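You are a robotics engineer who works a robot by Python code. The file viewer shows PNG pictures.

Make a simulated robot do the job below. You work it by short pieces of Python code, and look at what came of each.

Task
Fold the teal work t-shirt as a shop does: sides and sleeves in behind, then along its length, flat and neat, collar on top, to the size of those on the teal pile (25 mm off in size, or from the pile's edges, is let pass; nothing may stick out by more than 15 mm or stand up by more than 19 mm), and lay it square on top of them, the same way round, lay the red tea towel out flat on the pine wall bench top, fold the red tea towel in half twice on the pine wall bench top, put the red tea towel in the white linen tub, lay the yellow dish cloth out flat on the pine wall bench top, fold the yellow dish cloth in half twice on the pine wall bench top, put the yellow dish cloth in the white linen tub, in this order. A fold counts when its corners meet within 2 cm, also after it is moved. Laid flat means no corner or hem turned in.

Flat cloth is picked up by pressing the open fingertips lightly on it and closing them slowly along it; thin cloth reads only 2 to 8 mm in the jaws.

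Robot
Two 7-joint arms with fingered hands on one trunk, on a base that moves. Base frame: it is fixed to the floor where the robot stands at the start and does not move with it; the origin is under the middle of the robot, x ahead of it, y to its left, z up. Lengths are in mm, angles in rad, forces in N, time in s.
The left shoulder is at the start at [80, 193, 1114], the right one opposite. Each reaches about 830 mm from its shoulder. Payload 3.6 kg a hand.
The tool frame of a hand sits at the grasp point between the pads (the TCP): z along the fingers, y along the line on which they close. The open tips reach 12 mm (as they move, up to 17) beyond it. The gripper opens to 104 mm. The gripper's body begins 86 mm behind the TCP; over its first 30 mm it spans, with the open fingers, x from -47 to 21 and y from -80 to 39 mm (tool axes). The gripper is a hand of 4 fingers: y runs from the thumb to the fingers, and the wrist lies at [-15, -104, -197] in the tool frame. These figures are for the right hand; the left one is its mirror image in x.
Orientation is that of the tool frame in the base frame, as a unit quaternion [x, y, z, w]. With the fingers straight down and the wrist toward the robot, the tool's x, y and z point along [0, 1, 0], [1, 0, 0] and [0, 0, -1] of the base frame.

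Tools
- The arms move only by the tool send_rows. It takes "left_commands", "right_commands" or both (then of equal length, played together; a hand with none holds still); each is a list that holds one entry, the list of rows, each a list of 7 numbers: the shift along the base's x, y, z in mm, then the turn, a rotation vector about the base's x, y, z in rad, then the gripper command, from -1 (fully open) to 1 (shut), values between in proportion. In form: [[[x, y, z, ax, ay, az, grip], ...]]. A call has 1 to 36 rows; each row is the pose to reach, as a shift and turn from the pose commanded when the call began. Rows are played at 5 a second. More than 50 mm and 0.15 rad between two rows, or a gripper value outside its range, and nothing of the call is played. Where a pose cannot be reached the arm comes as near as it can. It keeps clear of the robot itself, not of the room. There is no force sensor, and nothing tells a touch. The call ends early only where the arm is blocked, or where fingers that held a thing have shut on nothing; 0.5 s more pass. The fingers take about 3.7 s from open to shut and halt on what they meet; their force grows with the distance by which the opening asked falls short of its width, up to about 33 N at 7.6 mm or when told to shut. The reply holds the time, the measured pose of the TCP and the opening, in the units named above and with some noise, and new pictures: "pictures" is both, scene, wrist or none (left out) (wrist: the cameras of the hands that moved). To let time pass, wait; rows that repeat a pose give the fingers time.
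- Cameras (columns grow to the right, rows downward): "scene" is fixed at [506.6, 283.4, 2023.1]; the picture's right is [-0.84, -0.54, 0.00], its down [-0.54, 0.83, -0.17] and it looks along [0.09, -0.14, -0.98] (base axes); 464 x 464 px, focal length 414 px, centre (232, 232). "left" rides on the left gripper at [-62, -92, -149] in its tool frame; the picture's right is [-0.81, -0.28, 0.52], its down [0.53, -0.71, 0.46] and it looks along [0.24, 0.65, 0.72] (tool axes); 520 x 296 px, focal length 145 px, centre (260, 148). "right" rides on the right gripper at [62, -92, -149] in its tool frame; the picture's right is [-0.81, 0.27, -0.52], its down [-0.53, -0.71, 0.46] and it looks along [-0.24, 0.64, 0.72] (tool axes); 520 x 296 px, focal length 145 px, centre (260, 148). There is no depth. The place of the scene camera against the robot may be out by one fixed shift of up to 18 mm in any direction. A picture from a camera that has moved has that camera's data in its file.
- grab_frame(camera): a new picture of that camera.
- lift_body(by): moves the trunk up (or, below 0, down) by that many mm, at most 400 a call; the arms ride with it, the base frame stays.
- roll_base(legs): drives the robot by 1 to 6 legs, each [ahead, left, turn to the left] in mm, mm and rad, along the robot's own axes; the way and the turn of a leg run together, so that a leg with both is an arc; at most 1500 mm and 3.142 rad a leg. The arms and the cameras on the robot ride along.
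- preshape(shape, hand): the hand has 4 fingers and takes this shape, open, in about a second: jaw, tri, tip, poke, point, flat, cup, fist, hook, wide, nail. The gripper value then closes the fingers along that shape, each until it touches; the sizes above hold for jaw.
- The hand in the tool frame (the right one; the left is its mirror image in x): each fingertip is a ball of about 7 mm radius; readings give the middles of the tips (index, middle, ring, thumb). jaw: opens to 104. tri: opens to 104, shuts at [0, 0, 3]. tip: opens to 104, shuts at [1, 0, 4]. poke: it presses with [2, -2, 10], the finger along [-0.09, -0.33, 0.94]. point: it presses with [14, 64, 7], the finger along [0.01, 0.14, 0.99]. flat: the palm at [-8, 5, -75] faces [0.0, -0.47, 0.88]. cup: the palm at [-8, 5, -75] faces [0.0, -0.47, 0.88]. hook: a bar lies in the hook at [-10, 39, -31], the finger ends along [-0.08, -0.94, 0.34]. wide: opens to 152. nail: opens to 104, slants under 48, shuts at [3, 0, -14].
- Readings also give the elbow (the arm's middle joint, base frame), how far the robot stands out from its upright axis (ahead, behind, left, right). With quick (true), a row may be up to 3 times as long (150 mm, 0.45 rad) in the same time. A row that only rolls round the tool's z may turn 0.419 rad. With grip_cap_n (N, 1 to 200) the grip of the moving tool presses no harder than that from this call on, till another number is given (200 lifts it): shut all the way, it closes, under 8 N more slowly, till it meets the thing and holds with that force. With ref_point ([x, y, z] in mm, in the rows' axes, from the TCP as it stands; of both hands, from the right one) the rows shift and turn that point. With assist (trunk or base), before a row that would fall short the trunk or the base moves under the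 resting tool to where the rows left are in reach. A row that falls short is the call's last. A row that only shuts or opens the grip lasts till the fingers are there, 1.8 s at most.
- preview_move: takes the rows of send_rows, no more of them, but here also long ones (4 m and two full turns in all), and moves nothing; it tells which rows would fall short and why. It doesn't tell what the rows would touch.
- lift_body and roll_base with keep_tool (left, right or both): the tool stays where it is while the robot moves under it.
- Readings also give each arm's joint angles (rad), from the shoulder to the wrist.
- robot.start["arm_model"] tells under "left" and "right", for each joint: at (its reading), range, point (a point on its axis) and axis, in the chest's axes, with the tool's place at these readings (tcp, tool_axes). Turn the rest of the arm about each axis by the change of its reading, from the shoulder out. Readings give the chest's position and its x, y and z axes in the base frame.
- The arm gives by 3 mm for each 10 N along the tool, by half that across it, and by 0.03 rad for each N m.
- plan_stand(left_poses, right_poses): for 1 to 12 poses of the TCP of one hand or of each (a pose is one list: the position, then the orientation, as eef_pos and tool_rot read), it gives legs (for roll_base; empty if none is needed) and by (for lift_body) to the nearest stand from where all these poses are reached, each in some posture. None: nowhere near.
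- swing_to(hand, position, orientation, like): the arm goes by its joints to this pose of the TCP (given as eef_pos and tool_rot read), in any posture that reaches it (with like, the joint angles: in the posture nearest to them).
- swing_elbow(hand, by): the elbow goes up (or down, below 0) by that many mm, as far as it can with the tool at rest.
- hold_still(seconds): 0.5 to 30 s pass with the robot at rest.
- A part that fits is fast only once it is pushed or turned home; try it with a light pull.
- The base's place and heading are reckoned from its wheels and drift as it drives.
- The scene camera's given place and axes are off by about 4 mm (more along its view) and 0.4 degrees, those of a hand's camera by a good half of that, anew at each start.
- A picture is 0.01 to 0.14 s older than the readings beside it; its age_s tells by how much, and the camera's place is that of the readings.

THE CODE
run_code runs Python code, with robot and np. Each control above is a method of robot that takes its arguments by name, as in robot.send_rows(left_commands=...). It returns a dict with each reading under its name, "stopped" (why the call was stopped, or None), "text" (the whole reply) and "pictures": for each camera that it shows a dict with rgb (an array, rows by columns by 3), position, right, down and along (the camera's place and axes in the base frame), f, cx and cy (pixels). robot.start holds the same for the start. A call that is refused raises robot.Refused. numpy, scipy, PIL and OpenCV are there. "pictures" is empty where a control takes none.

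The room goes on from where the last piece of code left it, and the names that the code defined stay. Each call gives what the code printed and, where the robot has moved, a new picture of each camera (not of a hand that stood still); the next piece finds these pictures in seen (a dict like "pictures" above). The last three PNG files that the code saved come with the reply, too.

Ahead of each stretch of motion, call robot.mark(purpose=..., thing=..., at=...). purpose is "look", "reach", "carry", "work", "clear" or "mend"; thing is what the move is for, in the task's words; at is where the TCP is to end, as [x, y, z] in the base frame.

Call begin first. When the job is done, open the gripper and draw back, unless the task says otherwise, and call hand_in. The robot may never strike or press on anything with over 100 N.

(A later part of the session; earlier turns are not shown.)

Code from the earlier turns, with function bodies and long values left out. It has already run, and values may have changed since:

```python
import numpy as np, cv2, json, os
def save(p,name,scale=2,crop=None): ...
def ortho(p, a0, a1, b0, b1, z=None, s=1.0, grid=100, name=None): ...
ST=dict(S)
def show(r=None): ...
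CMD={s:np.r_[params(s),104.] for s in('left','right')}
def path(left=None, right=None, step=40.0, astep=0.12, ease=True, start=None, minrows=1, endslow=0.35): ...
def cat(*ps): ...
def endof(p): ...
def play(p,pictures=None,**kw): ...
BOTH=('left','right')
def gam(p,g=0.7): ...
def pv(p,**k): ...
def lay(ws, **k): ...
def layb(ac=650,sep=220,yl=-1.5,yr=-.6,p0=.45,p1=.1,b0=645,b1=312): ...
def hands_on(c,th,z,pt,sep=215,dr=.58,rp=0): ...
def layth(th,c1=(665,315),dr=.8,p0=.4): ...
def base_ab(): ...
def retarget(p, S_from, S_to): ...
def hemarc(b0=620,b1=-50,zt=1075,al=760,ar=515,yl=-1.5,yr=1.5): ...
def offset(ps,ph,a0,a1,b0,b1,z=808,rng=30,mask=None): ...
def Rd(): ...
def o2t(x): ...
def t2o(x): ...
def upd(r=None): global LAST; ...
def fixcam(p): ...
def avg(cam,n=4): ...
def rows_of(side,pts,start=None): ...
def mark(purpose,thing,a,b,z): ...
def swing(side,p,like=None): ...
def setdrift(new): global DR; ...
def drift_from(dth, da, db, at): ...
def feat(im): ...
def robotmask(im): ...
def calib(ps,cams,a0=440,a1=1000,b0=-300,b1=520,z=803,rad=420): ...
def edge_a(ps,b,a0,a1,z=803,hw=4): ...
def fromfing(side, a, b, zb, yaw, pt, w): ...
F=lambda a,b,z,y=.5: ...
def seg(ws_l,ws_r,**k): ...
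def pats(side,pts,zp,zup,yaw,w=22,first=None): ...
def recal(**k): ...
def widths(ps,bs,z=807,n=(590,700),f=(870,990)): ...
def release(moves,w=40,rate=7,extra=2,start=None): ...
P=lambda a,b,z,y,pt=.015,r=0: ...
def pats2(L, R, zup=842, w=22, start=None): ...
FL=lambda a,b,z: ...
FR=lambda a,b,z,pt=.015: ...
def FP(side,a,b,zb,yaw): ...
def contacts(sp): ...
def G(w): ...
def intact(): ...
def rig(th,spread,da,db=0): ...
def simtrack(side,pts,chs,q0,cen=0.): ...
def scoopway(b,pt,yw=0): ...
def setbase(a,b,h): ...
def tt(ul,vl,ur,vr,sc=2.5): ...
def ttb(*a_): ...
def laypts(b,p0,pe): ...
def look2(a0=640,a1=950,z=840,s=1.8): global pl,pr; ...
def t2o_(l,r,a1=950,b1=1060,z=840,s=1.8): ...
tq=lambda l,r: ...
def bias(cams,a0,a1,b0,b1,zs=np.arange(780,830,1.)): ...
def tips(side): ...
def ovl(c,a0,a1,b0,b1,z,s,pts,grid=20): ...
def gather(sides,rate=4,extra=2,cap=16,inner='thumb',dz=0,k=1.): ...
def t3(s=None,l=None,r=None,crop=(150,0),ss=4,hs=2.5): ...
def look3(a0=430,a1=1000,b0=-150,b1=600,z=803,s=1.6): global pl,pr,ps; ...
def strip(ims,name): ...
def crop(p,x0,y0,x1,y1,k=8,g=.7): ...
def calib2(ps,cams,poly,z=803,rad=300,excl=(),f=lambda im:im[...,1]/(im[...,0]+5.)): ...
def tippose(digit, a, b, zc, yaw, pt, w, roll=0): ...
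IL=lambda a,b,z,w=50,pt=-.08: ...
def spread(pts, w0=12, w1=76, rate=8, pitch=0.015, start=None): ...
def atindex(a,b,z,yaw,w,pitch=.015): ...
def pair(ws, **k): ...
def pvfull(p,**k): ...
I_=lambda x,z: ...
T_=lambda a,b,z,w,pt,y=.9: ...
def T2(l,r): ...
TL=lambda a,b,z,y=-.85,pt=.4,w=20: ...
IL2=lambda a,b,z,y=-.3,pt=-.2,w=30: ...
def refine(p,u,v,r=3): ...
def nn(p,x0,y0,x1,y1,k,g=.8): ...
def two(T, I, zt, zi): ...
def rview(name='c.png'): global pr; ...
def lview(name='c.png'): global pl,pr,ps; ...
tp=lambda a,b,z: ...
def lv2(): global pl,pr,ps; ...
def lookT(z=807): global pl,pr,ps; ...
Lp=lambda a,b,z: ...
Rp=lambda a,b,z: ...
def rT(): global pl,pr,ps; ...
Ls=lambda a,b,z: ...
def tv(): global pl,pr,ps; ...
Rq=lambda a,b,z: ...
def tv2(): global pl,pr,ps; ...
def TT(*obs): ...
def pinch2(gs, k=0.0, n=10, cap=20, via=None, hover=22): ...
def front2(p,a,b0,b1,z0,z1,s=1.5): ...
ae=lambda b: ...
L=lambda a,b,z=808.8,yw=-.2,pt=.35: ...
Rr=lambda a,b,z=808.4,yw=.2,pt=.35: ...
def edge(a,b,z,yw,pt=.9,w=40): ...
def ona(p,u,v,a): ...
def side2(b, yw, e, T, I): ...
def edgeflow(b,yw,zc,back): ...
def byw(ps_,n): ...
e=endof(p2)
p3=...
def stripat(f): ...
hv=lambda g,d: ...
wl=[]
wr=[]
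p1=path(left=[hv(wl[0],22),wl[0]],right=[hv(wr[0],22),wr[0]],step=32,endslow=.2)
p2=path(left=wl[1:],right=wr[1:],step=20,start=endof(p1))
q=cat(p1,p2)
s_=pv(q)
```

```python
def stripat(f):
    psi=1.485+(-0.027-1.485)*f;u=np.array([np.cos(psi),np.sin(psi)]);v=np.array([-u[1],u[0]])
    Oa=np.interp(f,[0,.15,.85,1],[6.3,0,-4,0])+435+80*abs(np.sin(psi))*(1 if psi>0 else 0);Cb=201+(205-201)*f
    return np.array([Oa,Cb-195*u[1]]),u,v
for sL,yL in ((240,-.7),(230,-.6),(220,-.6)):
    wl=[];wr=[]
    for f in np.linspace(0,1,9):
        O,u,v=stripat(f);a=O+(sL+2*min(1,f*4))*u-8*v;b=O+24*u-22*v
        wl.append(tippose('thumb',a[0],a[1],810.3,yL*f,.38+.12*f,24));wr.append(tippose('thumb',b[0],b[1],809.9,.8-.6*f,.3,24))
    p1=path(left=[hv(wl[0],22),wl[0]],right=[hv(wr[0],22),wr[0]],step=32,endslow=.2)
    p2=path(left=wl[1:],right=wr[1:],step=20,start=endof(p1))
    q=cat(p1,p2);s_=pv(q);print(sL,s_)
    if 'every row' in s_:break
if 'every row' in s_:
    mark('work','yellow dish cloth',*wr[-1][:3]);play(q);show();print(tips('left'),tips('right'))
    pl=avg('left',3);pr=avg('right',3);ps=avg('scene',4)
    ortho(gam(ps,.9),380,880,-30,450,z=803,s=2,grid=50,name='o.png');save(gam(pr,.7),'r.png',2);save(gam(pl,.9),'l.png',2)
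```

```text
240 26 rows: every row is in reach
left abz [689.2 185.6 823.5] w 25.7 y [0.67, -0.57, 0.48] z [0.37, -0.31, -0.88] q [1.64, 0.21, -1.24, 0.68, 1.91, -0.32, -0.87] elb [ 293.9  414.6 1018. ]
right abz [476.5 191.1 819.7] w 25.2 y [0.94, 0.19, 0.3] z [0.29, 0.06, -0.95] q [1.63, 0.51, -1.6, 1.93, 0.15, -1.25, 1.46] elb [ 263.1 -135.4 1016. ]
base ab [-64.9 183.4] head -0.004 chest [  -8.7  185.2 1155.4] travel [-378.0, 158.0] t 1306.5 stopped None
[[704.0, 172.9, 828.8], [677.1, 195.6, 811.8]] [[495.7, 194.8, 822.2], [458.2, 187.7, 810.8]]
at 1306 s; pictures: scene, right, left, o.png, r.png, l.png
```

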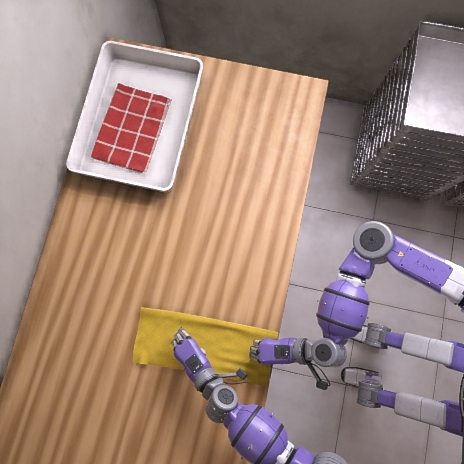

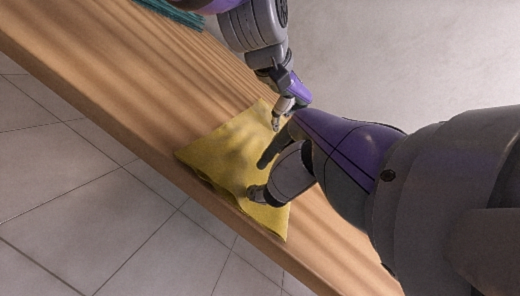

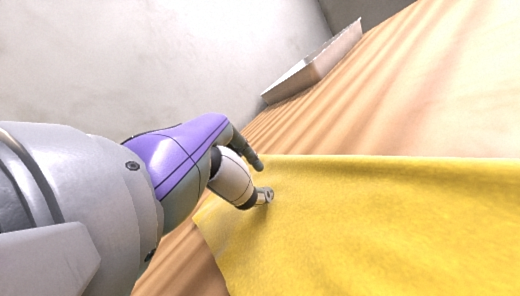

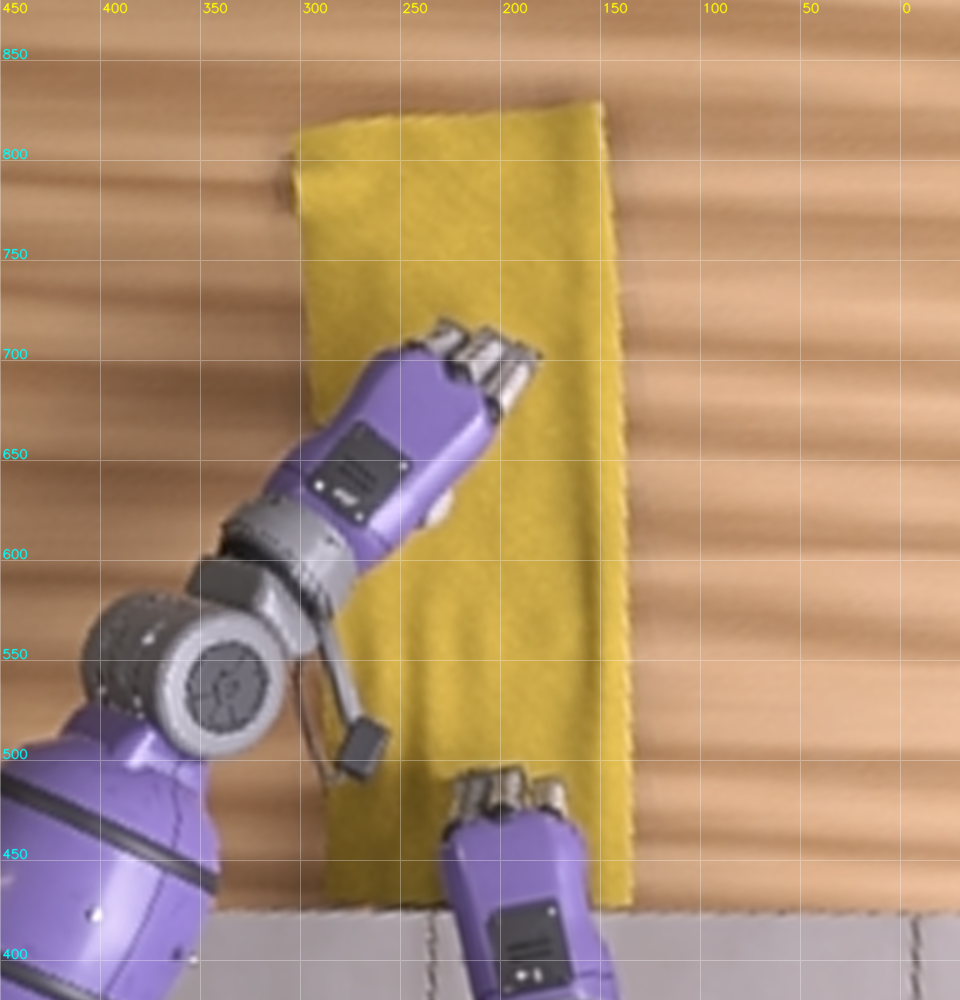

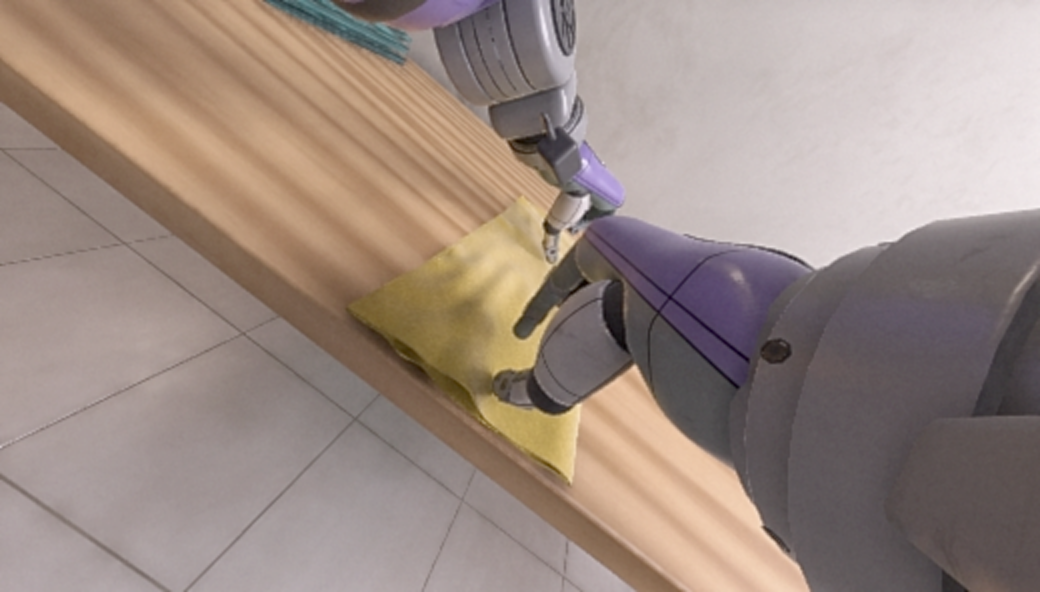

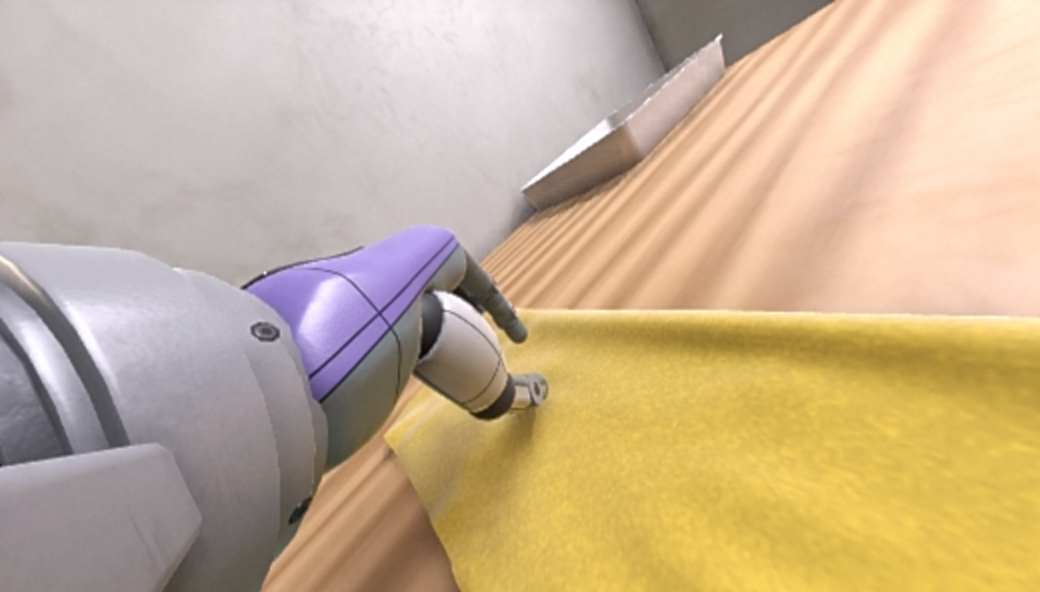

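```python
def side2(b,yw,e,T,I):
    d=np.subtract(I,T)/[np.cos(yw),1];Lw=np.hypot(*d);return tippose('index',e+I[0],b,I[1],yw,float(np.arctan2(d[1],d[0])+.9/Lw),max(Lw-14,0))
def hover(b,yw,i1,zc,dz=10):return side2(b,yw,ae(b),(-13,786+dz),(i1-3,zc+dz))
hl=hover(263,-.35,28,810.3);hr=hover(148,.35,28,809.3)
c=CMD;pL=[dict(z=c['left'][2]+22),dict(a=560,b=300,z=880,yaw=-.5,pitch=.5,w=28),dict(a=450,b=275,z=850,yaw=-.4,pitch=.58,w=30),hl]
pR=[dict(z=c['right'][2]+18),dict(a=455,b=150,z=850,yaw=.3,pitch=.45,w=28),dict(a=438,b=142,z=835,yaw=.35,pitch=.55,w=30),hr]
p=path(left=pL,right=pR,step=34,endslow=.25);s_=pv(p);print(s_)
if 'every row' in s_:
    mark('reach','yellow dish cloth',*hl[:3]);play(p);show();print(tips('left'),tips('right'))
    pl=avg('left',6);pr=avg('right',6);ps=avg('scene',6)
    ortho(gam(ps,.9),380,880,50,380,z=803,s=2.2,grid=50,name='o.png');strip([nn(pl,200,70,440,240,3.8,.9),nn(pr,80,70,320,240,3.8,.7)],'a.png')
    strip([ortho(gam(pl,.9),400,520,100,320,z=803,s=4,grid=20),ortho(gam(pr,.7),400,520,100,320,z=803,s=4,grid=20)],'b.png')
```

```text
13 rows: every row is in reach
left abz [435.6 269.7 811.2] w 33.3 y [0.79, -0.29, 0.53] z [0.5, -0.18, -0.85] q [0.85, 0.83, -0.96, 2.16, -0.28, -0.8, 1.13] elb [100.4 592.1 934. ]
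right abz [433.  140.7 810.5] w 32.8 y [0.8, 0.29, 0.52] z [0.49, 0.17, -0.85] q [1.44, 0.8, -1.65, 2.14, -0.36, -1.05, 1.58] elb [ 195.6 -211.9  998. ]
base ab [-64.9 183.4] head -0.004 chest [  -8.2  185.2 1154.2] travel [-378.0, 158.0] t 1309.8 stopped None
[[457.1, 262.2, 820.4], [417.9, 276.0, 796.1]] [[453.7, 148.2, 819.2], [414.3, 134.5, 795.1]]
at 1310 s; pictures: scene, right, left, o.png, a.png, b.png
```

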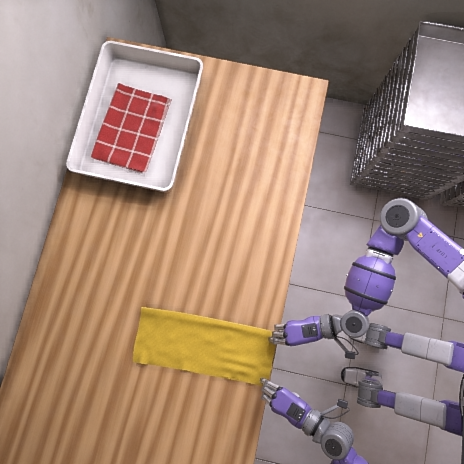

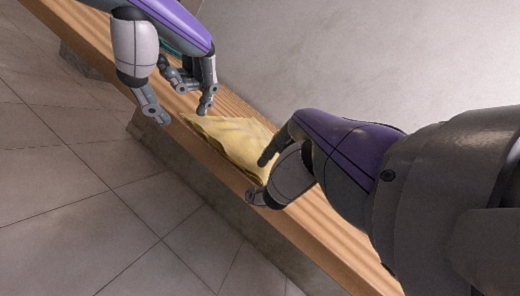

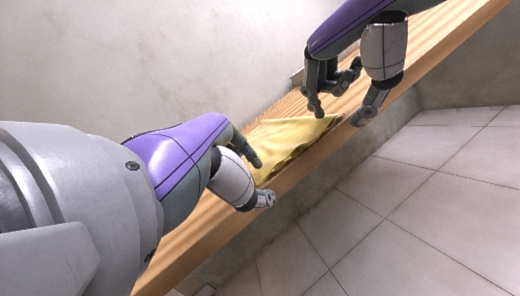

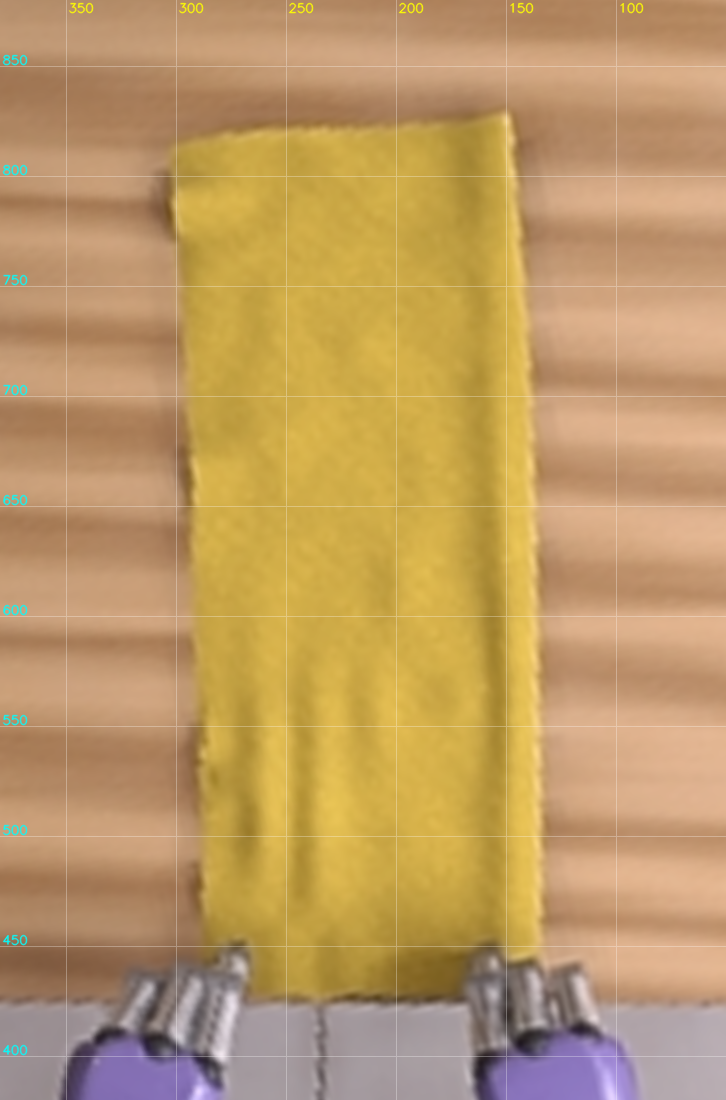

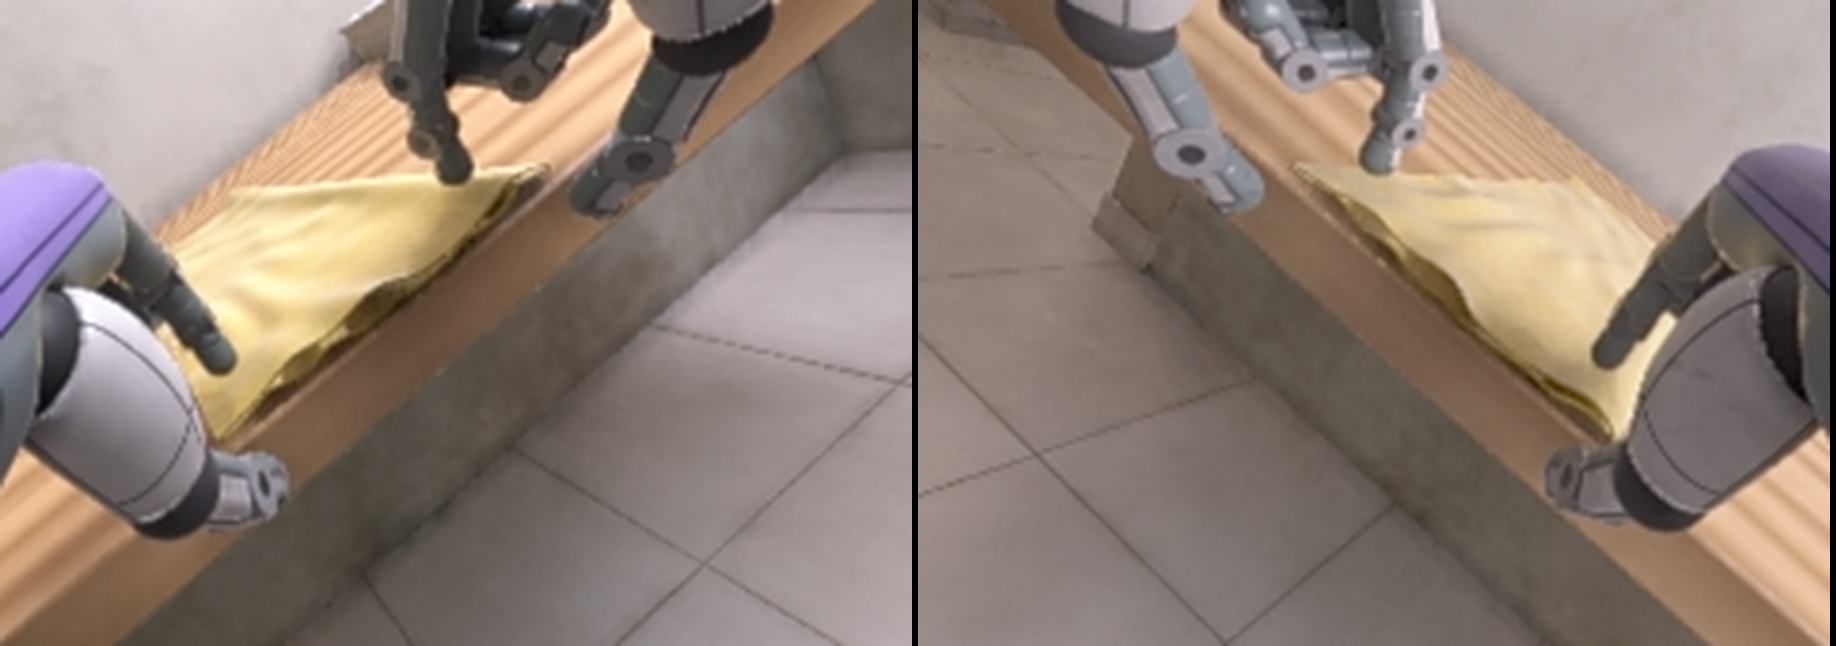

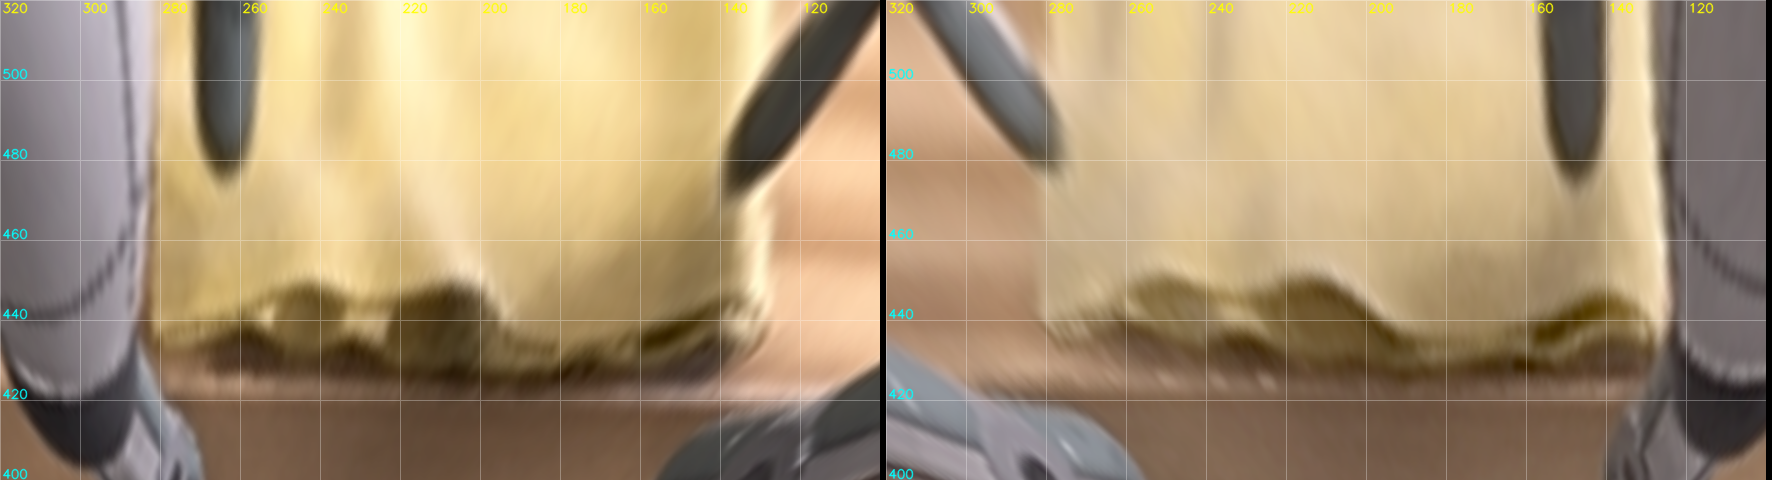

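```python
def flow(b,yw,zc,i1,th=0.):
    e=ae(b);S=lambda T,I:side2(b,yw,e,T,I)
    c=np.array([S((-9.5,786),(i1,zc)),S((-9,788),(18,zc)),S((-9,789),(12,zc)),S((-10,790),(6,zc)),S((-11,792),(1,zc+.5)),S((-12,795),(-3,zc+1.2)),S((-12,798.6+th),(-4,zc+1.2))]);c[-1,6]=0
    return c
cl=flow(261,-.35,810.3,28,1);cr=flow(147,.35,809.4,28,1)
p1=path(left=[tuple(cl[0])],right=[tuple(cr[0])],step=8,endslow=.3)
q=cat(p1,dict(left=byw(cl,9),right=byw(cr,9)));s_=pv(q);print(s_)
if 'every row' in s_:
    mark('reach','yellow dish cloth',*cl[-1][:3]);play(q,grip_cap_n=20);show();print(ST['left_fingertips'],ST['right_fingertips'],tips('left'),tips('right'))
    pl=avg('left',4);pr=avg('right',4);ps=avg('scene',4)
    strip([nn(pl,220,80,400,220,5,.9),nn(pr,120,80,300,220,5,.6)],'a.png');ortho(gam(ps,.9),360,860,50,380,z=803,s=2,grid=50,name='o.png')
```

```text
14 rows: every row is in reach
left abz [420.5 263.3 807.9] w 8.3 y [0.49, -0.18, 0.85] z [0.8, -0.29, -0.53] q [0.35, 0.55, -0.57, 1.96, -1.66, -0.36, 2.0] elb [-12.1 525.4 869. ]
right abz [418.3 144.9 807.4] w 4.9 y [0.53, 0.19, 0.83] z [0.78, 0.28, -0.56] q [1.18, 0.76, -1.66, 1.97, -1.17, -1.11, 1.97] elb [ 154.5 -203.2  948. ]
base ab [-64.9 183.4] head -0.004 chest [  -8.2  185.2 1154. ] travel [-378.0, 158.0] t 1313.1 stopped None
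[[-1.4, 6.5, 2.7], [9.0, -2.1, -58.5], [25.2, -4.6, -64.5], [-1.1, -5.5, 0.6]] [[1.3, 6.6, 3.4], [-9.1, -3.1, -55.9], [-25.1, -5.6, -63.3], [0.1, -6.7, 2.1]] [[425.4, 260.1, 812.0], [417.9, 263.2, 802.9]] [[424.0, 148.3, 811.0], [416.4, 144.3, 800.7]]
at 1313 s; pictures: scene, right, left, a.png, o.png
```

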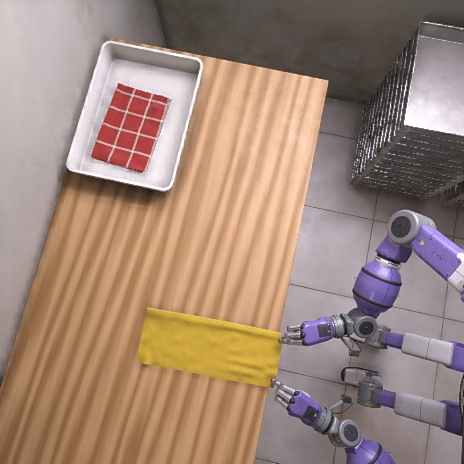

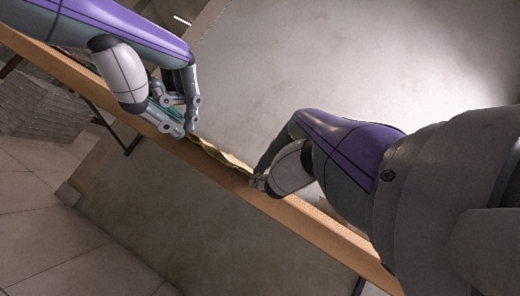

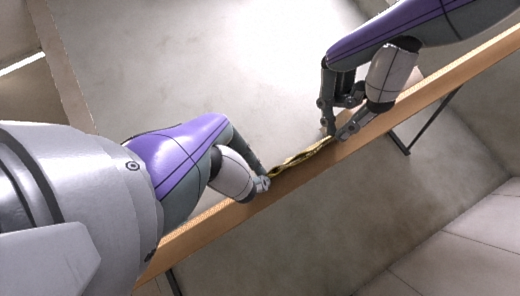

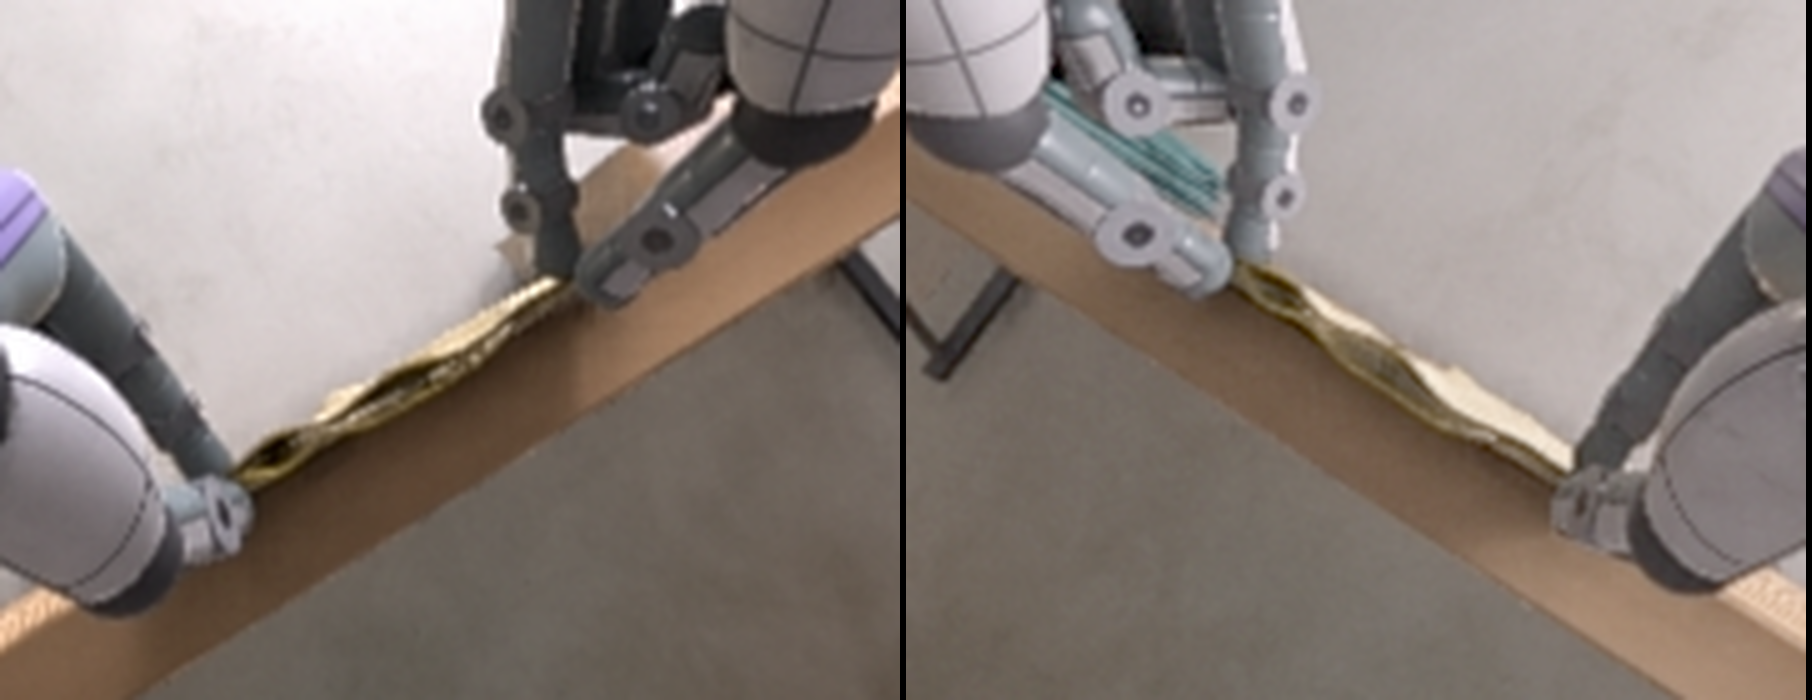

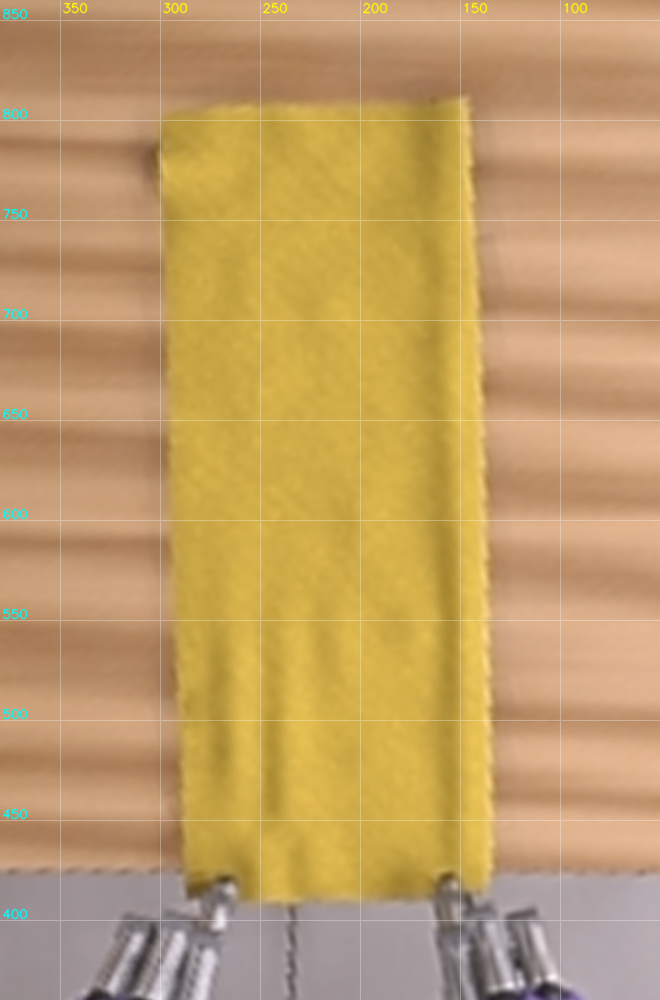

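```python
mark('mend','yellow dish cloth',420,263,806)
p=path(left=[dict(a=CMD['left'][0]-15)],right=[dict(a=CMD['right'][0]-15)],step=6);play(p)
def deeper(s,d):
    c=CMD[s].copy();yw,pt=c[3],c[4];T=np.array(tips(s)[1]);rows=[]
    for f,w,dz in ((.2,6,-1),(.5,11,-3),(.8,14,-4),(1,14,-4),(1,9,-4),(1,4,-4),(1,0,-4),(1,0,-4),(1,0,-4)):
        rows.append(tippose('thumb',T[0]+f*d,T[1],T[2]+dz,yw,pt,w))
    return {s:np.array(rows)}
q=deeper('left',16.5);print(pv(q));play(q,grip_cap_n=20);print(ST['left_fingertips'],tips('left'))
q=deeper('right',15.5);print(pv(q));play(q,grip_cap_n=20);show();print(ST['right_fingertips'],tips('right'))
pl=avg('left',4);pr=avg('right',4);ps=avg('scene',4)
strip([nn(pl,220,80,400,220,5,.9),nn(pr,120,80,300,220,5,.6)],'a.png');ortho(gam(ps,.9),360,860,50,380,z=803,s=2,grid=50,name='o.png')
```

```text
9 rows: every row is in reach
[[-1.5, 8.2, 4.9], [8.4, -4.6, -47.2], [24.7, -7.2, -55.0], [0.6, -7.2, 3.4]] [[429.8, 257.7, 810.7], [421.7, 262.9, 798.4]]
9 rows: every row is in reach
left abz [422.2 262.  806.5] w 0.0 y [0.49, -0.18, 0.85] z [0.8, -0.29, -0.53] q [0.36, 0.54, -0.58, 1.96, -1.66, -0.36, 2.0] elb [-10.1 524.9 868. ]
right abz [418.6 144.5 804.7] w 0.0 y [0.53, 0.19, 0.83] z [0.78, 0.28, -0.56] q [1.18, 0.76, -1.66, 1.96, -1.18, -1.11, 1.98] elb [ 155.7 -202.5  947. ]
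base ab [-64.9 183.4] head -0.004 chest [  -8.4  185.1 1153.9] travel [-378.0, 158.0] t 1319.0 stopped None
[[0.7, 7.3, 4.9], [-9.1, -3.6, -48.9], [-25.3, -6.8, -57.6], [-0.3, -8.2, 4.1]] [[426.0, 147.9, 808.0], [417.5, 143.8, 795.6]]
at 1319 s; pictures: scene, right, left, a.png, o.png
```

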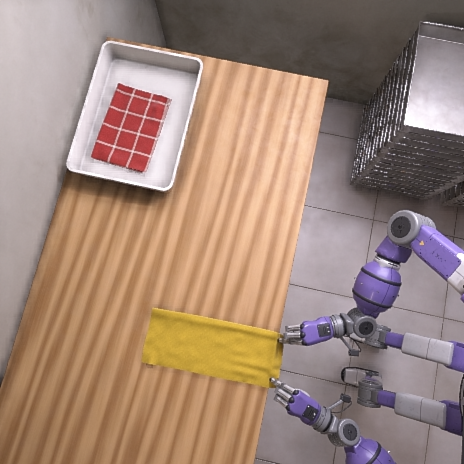

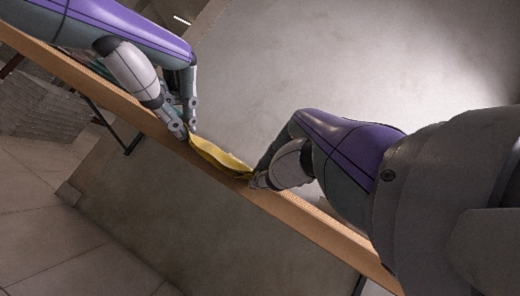

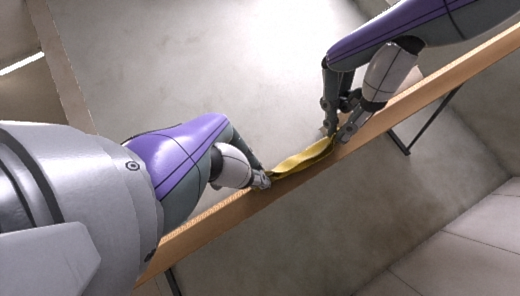

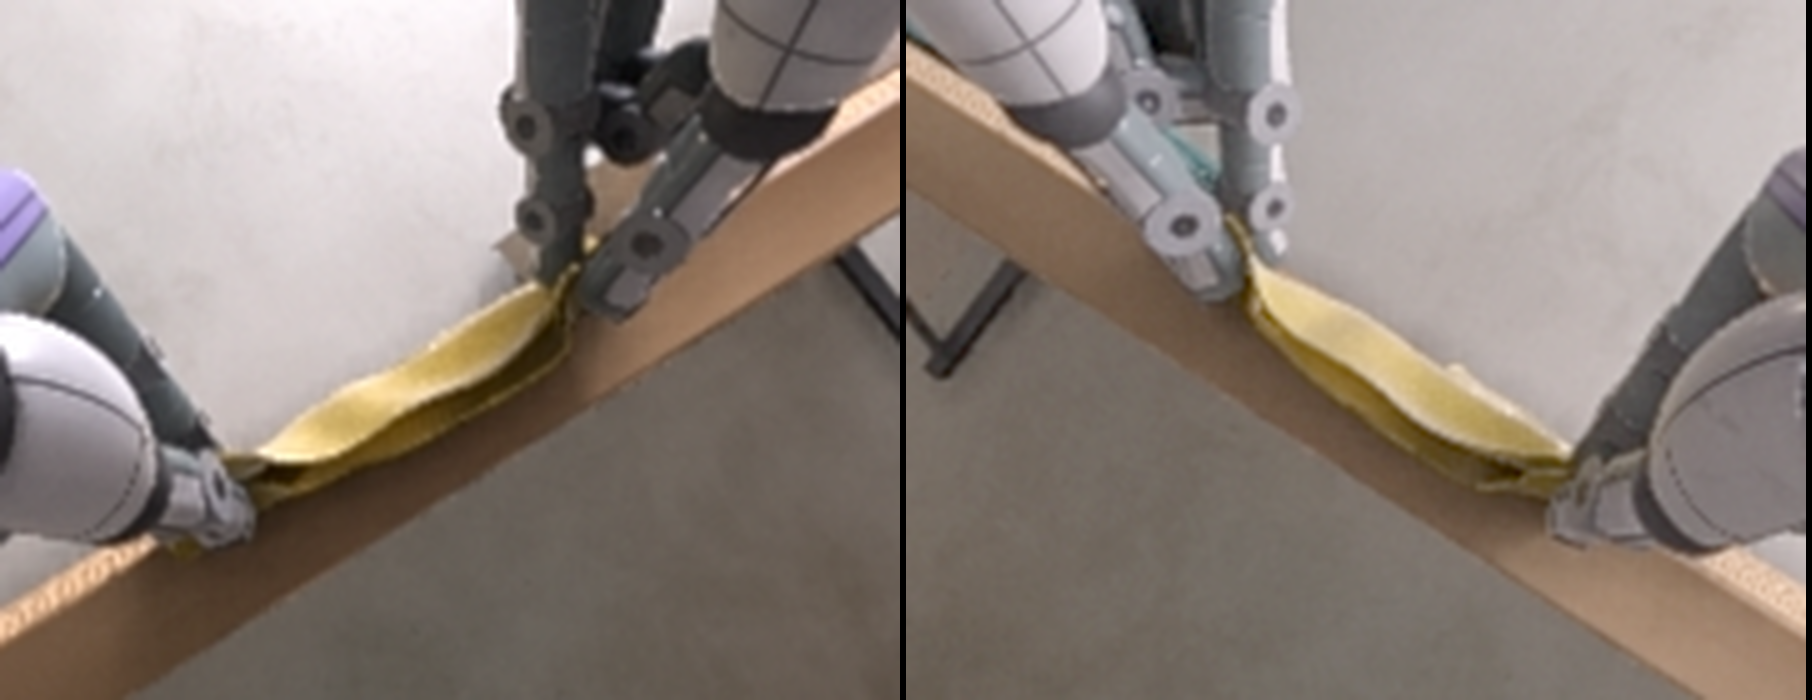

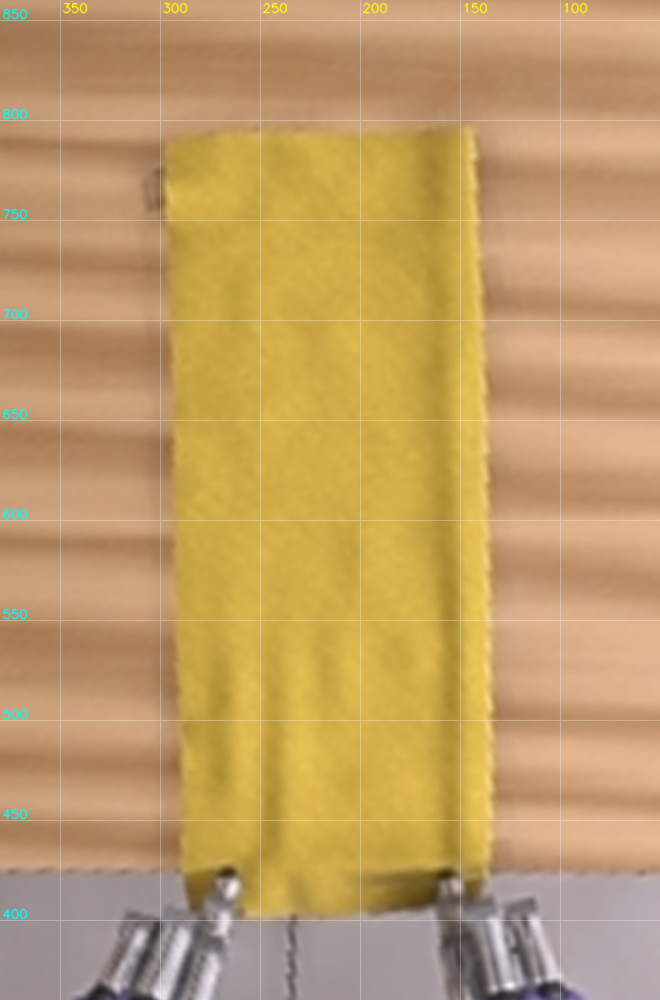

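```python
r=play({s:np.array([CMD[s]]) for s in BOTH},grip_cap_n=20);show();print(ST['left_fingertips'],ST['right_fingertips'])
pl=avg('left',3);pr=avg('right',3)
strip([nn(pl,220,80,400,220,5,.9),nn(pr,120,80,300,220,5,.6)],'a.png')
```

```text
left abz [422.1 262.  806.5] w 0.0 y [0.49, -0.18, 0.85] z [0.8, -0.29, -0.53] q [0.36, 0.54, -0.58, 1.96, -1.66, -0.36, 2.0] elb [-10.1 524.9 868. ]
right abz [418.6 144.5 804.9] w 0.0 y [0.53, 0.19, 0.83] z [0.78, 0.28, -0.56] q [1.18, 0.76, -1.66, 1.96, -1.18, -1.11, 1.98] elb [ 155.7 -202.5  947. ]
base ab [-64.9 183.4] head -0.004 chest [  -8.4  185.1 1153.9] travel [-378.0, 158.0] t 1319.7 stopped None
[[-1.0, 8.5, 4.4], [9.0, -2.2, -58.8], [25.1, -4.3, -66.4], [0.7, -4.9, 4.9]] [[0.7, 7.3, 4.9], [-9.6, -3.4, -55.8], [-25.2, -6.1, -63.7], [-0.1, -7.1, 3.4]]
at 1320 s; pictures: scene, a.png
```

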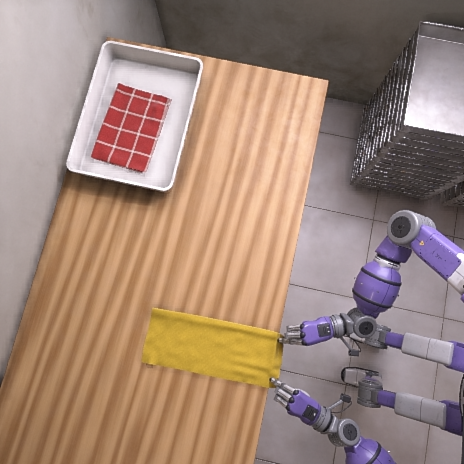

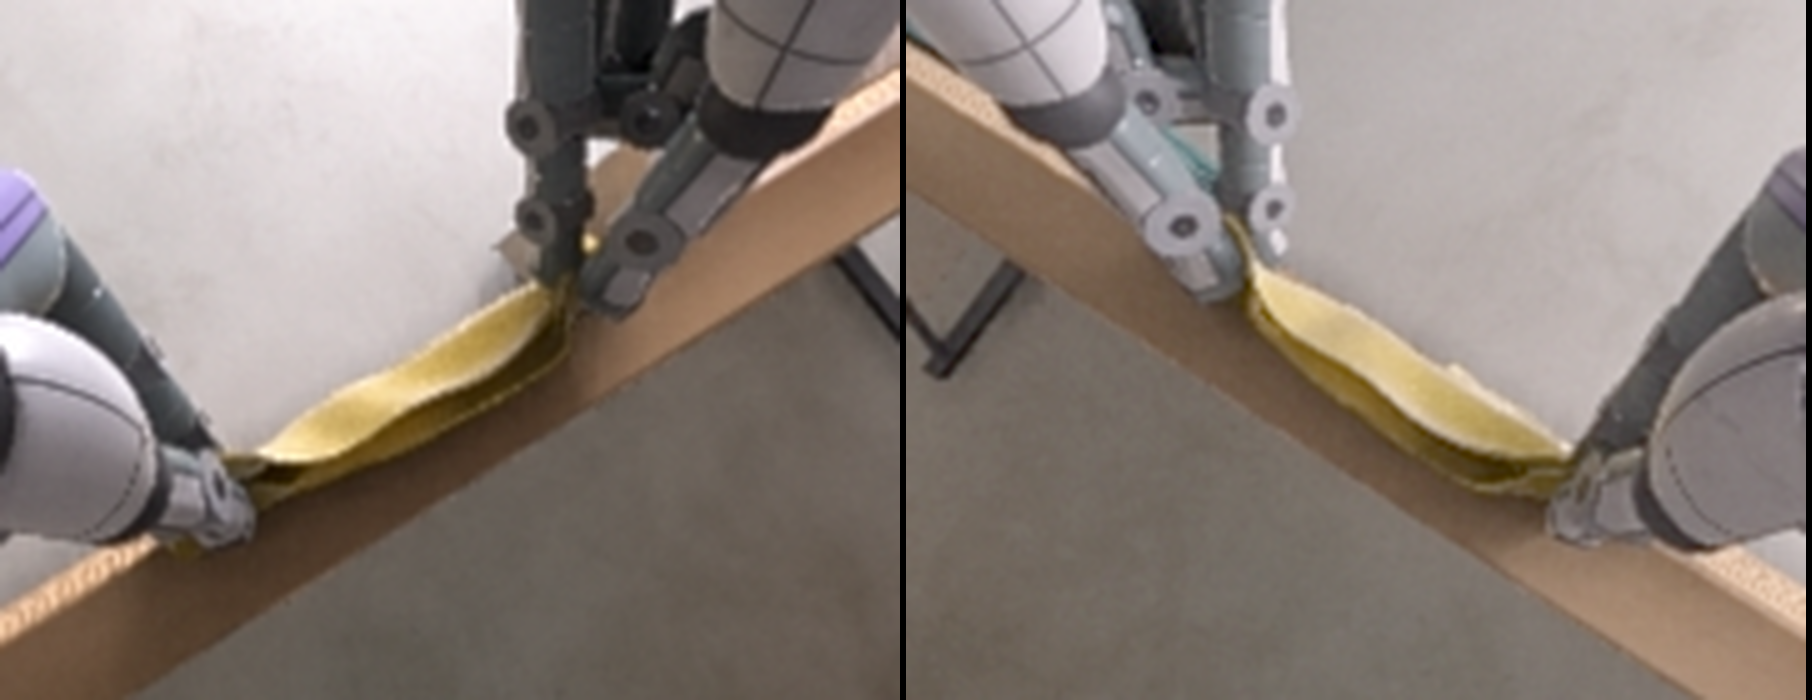

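```python
mark('work','yellow dish cloth',470,145,930)
p=path(left=[dict(a=420,z=825),dict(a=445,z=880,pitch=.85),dict(a=473,z=930,pitch=.7)],right=[dict(a=417,z=824),dict(a=442,z=880,pitch=.85),dict(a=470,z=930,pitch=.7)],step=28)
s_=pv(p);print(s_)
if 'every row' in s_:
    play(p);show();print(ST['left_fingertips'],ST['right_fingertips'])
    pl=avg('left',3);pr=avg('right',3)
    strip([nn(pl,220,80,420,260,4.5,.9),nn(pr,100,80,300,260,4.5,.6)],'a.png')
```

```text
7 rows: every row is in reach
left abz [472.6 261.5 930.1] w 0.0 y [0.72, -0.27, 0.64] z [0.61, -0.22, -0.76] q [1.01, 0.81, -0.83, 2.28, -0.08, -0.91, 0.99] elb [136.5 587.9 950. ]
right abz [470.8 144.1 930.4] w 0.0 y [0.72, 0.26, 0.65] z [0.61, 0.22, -0.76] q [1.6, 0.84, -1.52, 2.26, -0.22, -1.08, 1.49] elb [ 212.  -220.3 1037. ]
base ab [-65.  183.4] head -0.004 chest [  -8.3  185.1 1154.6] travel [-378.0, 158.0] t 1321.6 stopped None
[[-1.0, 6.6, 4.5], [9.0, -2.2, -58.8], [25.1, -4.3, -66.4], [0.0, -6.1, 4.5]] [[0.7, 7.3, 4.9], [-9.2, -2.6, -58.3], [-24.2, -3.7, -65.5], [-0.1, -7.1, 3.4]]
at 1322 s; pictures: scene, right, left, a.png
```

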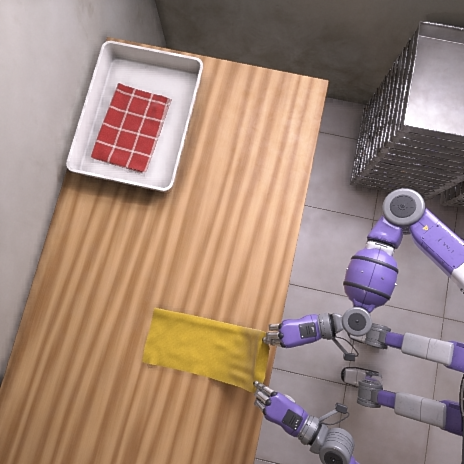

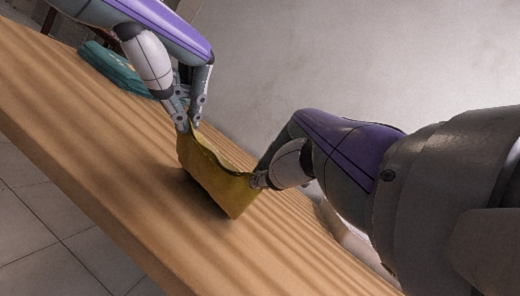

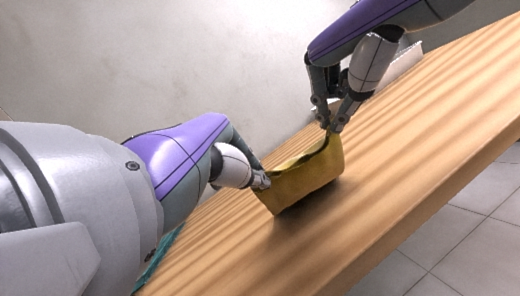

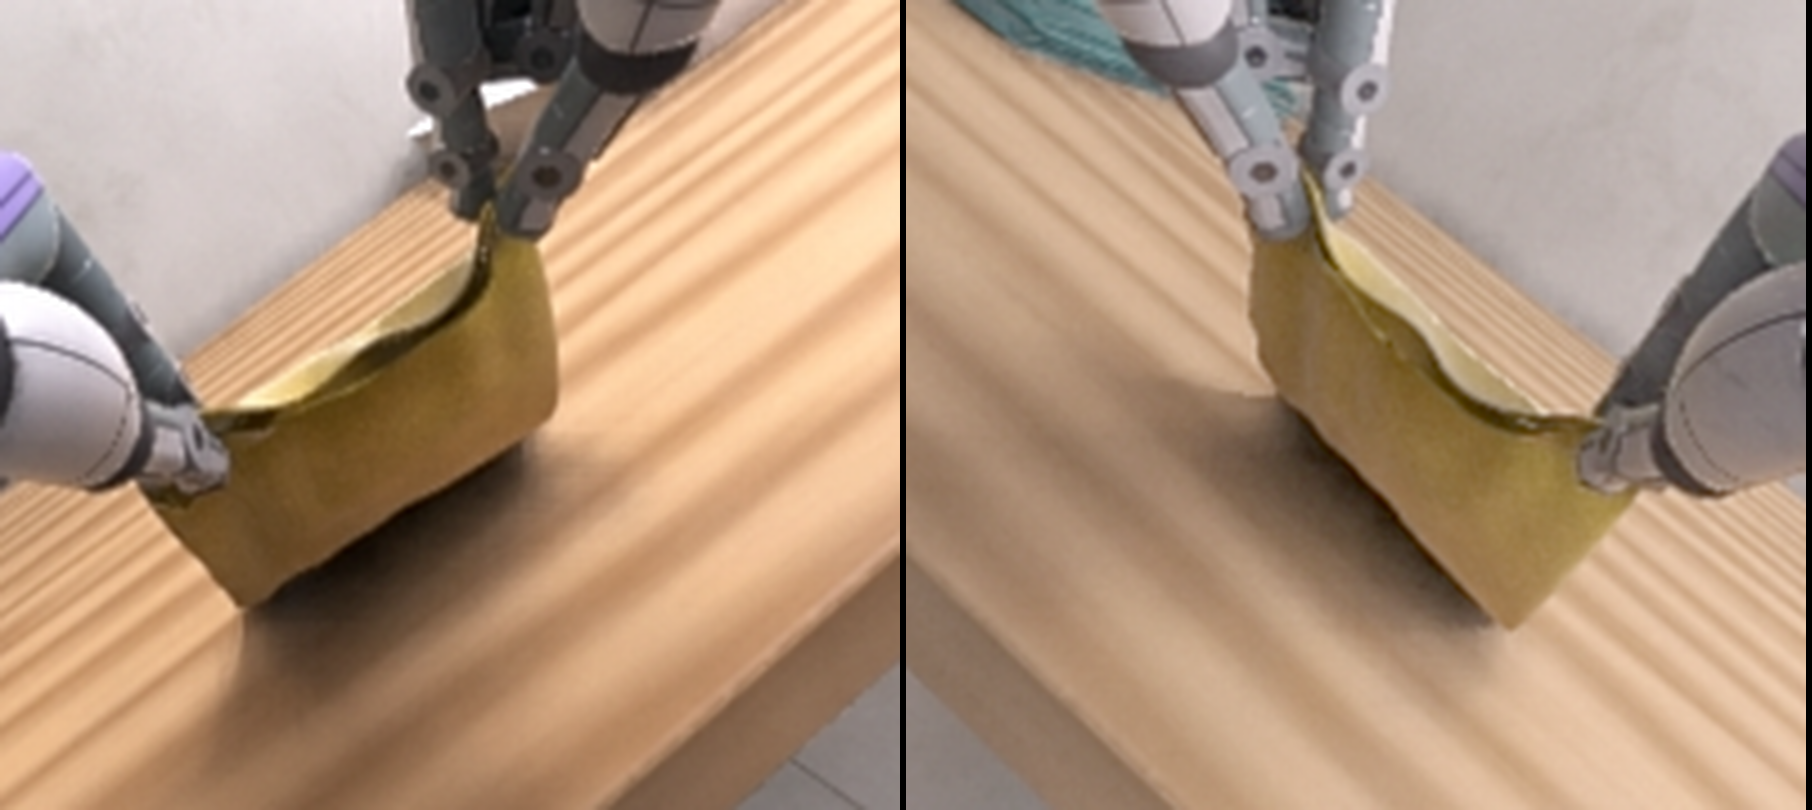

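```python
wp=[(510,1050,.55),(490,1160,.45),(440,1200,.3),(398,1185,.15),(392,1145,.1),(480,1122,.2),(600,1075,.3),(696,1021,.35),(672,985,.25),(625,945,.15),(570,895,.1)]
p=path(left=[dict(a=a+3,z=z,pitch=pt) for a,z,pt in wp],right=[dict(a=a,z=z,pitch=pt) for a,z,pt in wp],step=32)
s_=pv(p);print(s_)
if 'every row' in s_:
    mark('work','yellow dish cloth',570,144,895);play(p);show();print(ST['left_fingertips'],ST['right_fingertips'])
    pl=avg('left',4);pr=avg('right',4);ps=avg('scene',4)
    strip([cv2.resize(gam(pl,.9)['rgb'],None,fx=1.8,fy=1.8),cv2.resize(gam(pr,.7)['rgb'],None,fx=1.8,fy=1.8)],'a.png');ortho(gam(ps,.9),380,740,20,400,z=803,s=2.2,grid=50,name='o.png')
    strip([ortho(gam(pl,.9),410,620,100,320,z=803,s=4,grid=20),ortho(gam(pr,.7),410,620,100,320,z=803,s=4,grid=20)],'b.png')
```

```text
31 rows: every row is in reach
left abz [572.5 261.7 894.9] w 0.0 y [0.94, -0.34, 0.1] z [0.09, -0.04, -0.99] q [1.69, 0.6, -1.19, 1.6, 0.81, -1.09, 0.65] elb [ 265.9  529.4 1047. ]
right abz [570.4 143.8 894.5] w 0.0 y [0.94, 0.34, 0.1] z [0.09, 0.03, -1.0] q [1.91, 0.54, -1.52, 1.57, 0.88, -0.98, 0.86] elb [ 285.8 -143.4 1096. ]
base ab [-64.9 183.4] head -0.004 chest [  -8.3  185.1 1155. ] travel [-378.0, 158.0] t 1328.6 stopped None
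[[-0.9, 6.2, 5.0], [8.6, -2.6, -58.7], [25.1, -4.3, -66.4], [0.1, -5.9, 5.0]] [[0.7, 7.3, 4.9], [-9.2, -2.6, -58.3], [-24.2, -3.7, -65.5], [-0.1, -7.1, 3.4]]
at 1329 s; pictures: scene, right, left, a.png, o.png, b.png
```

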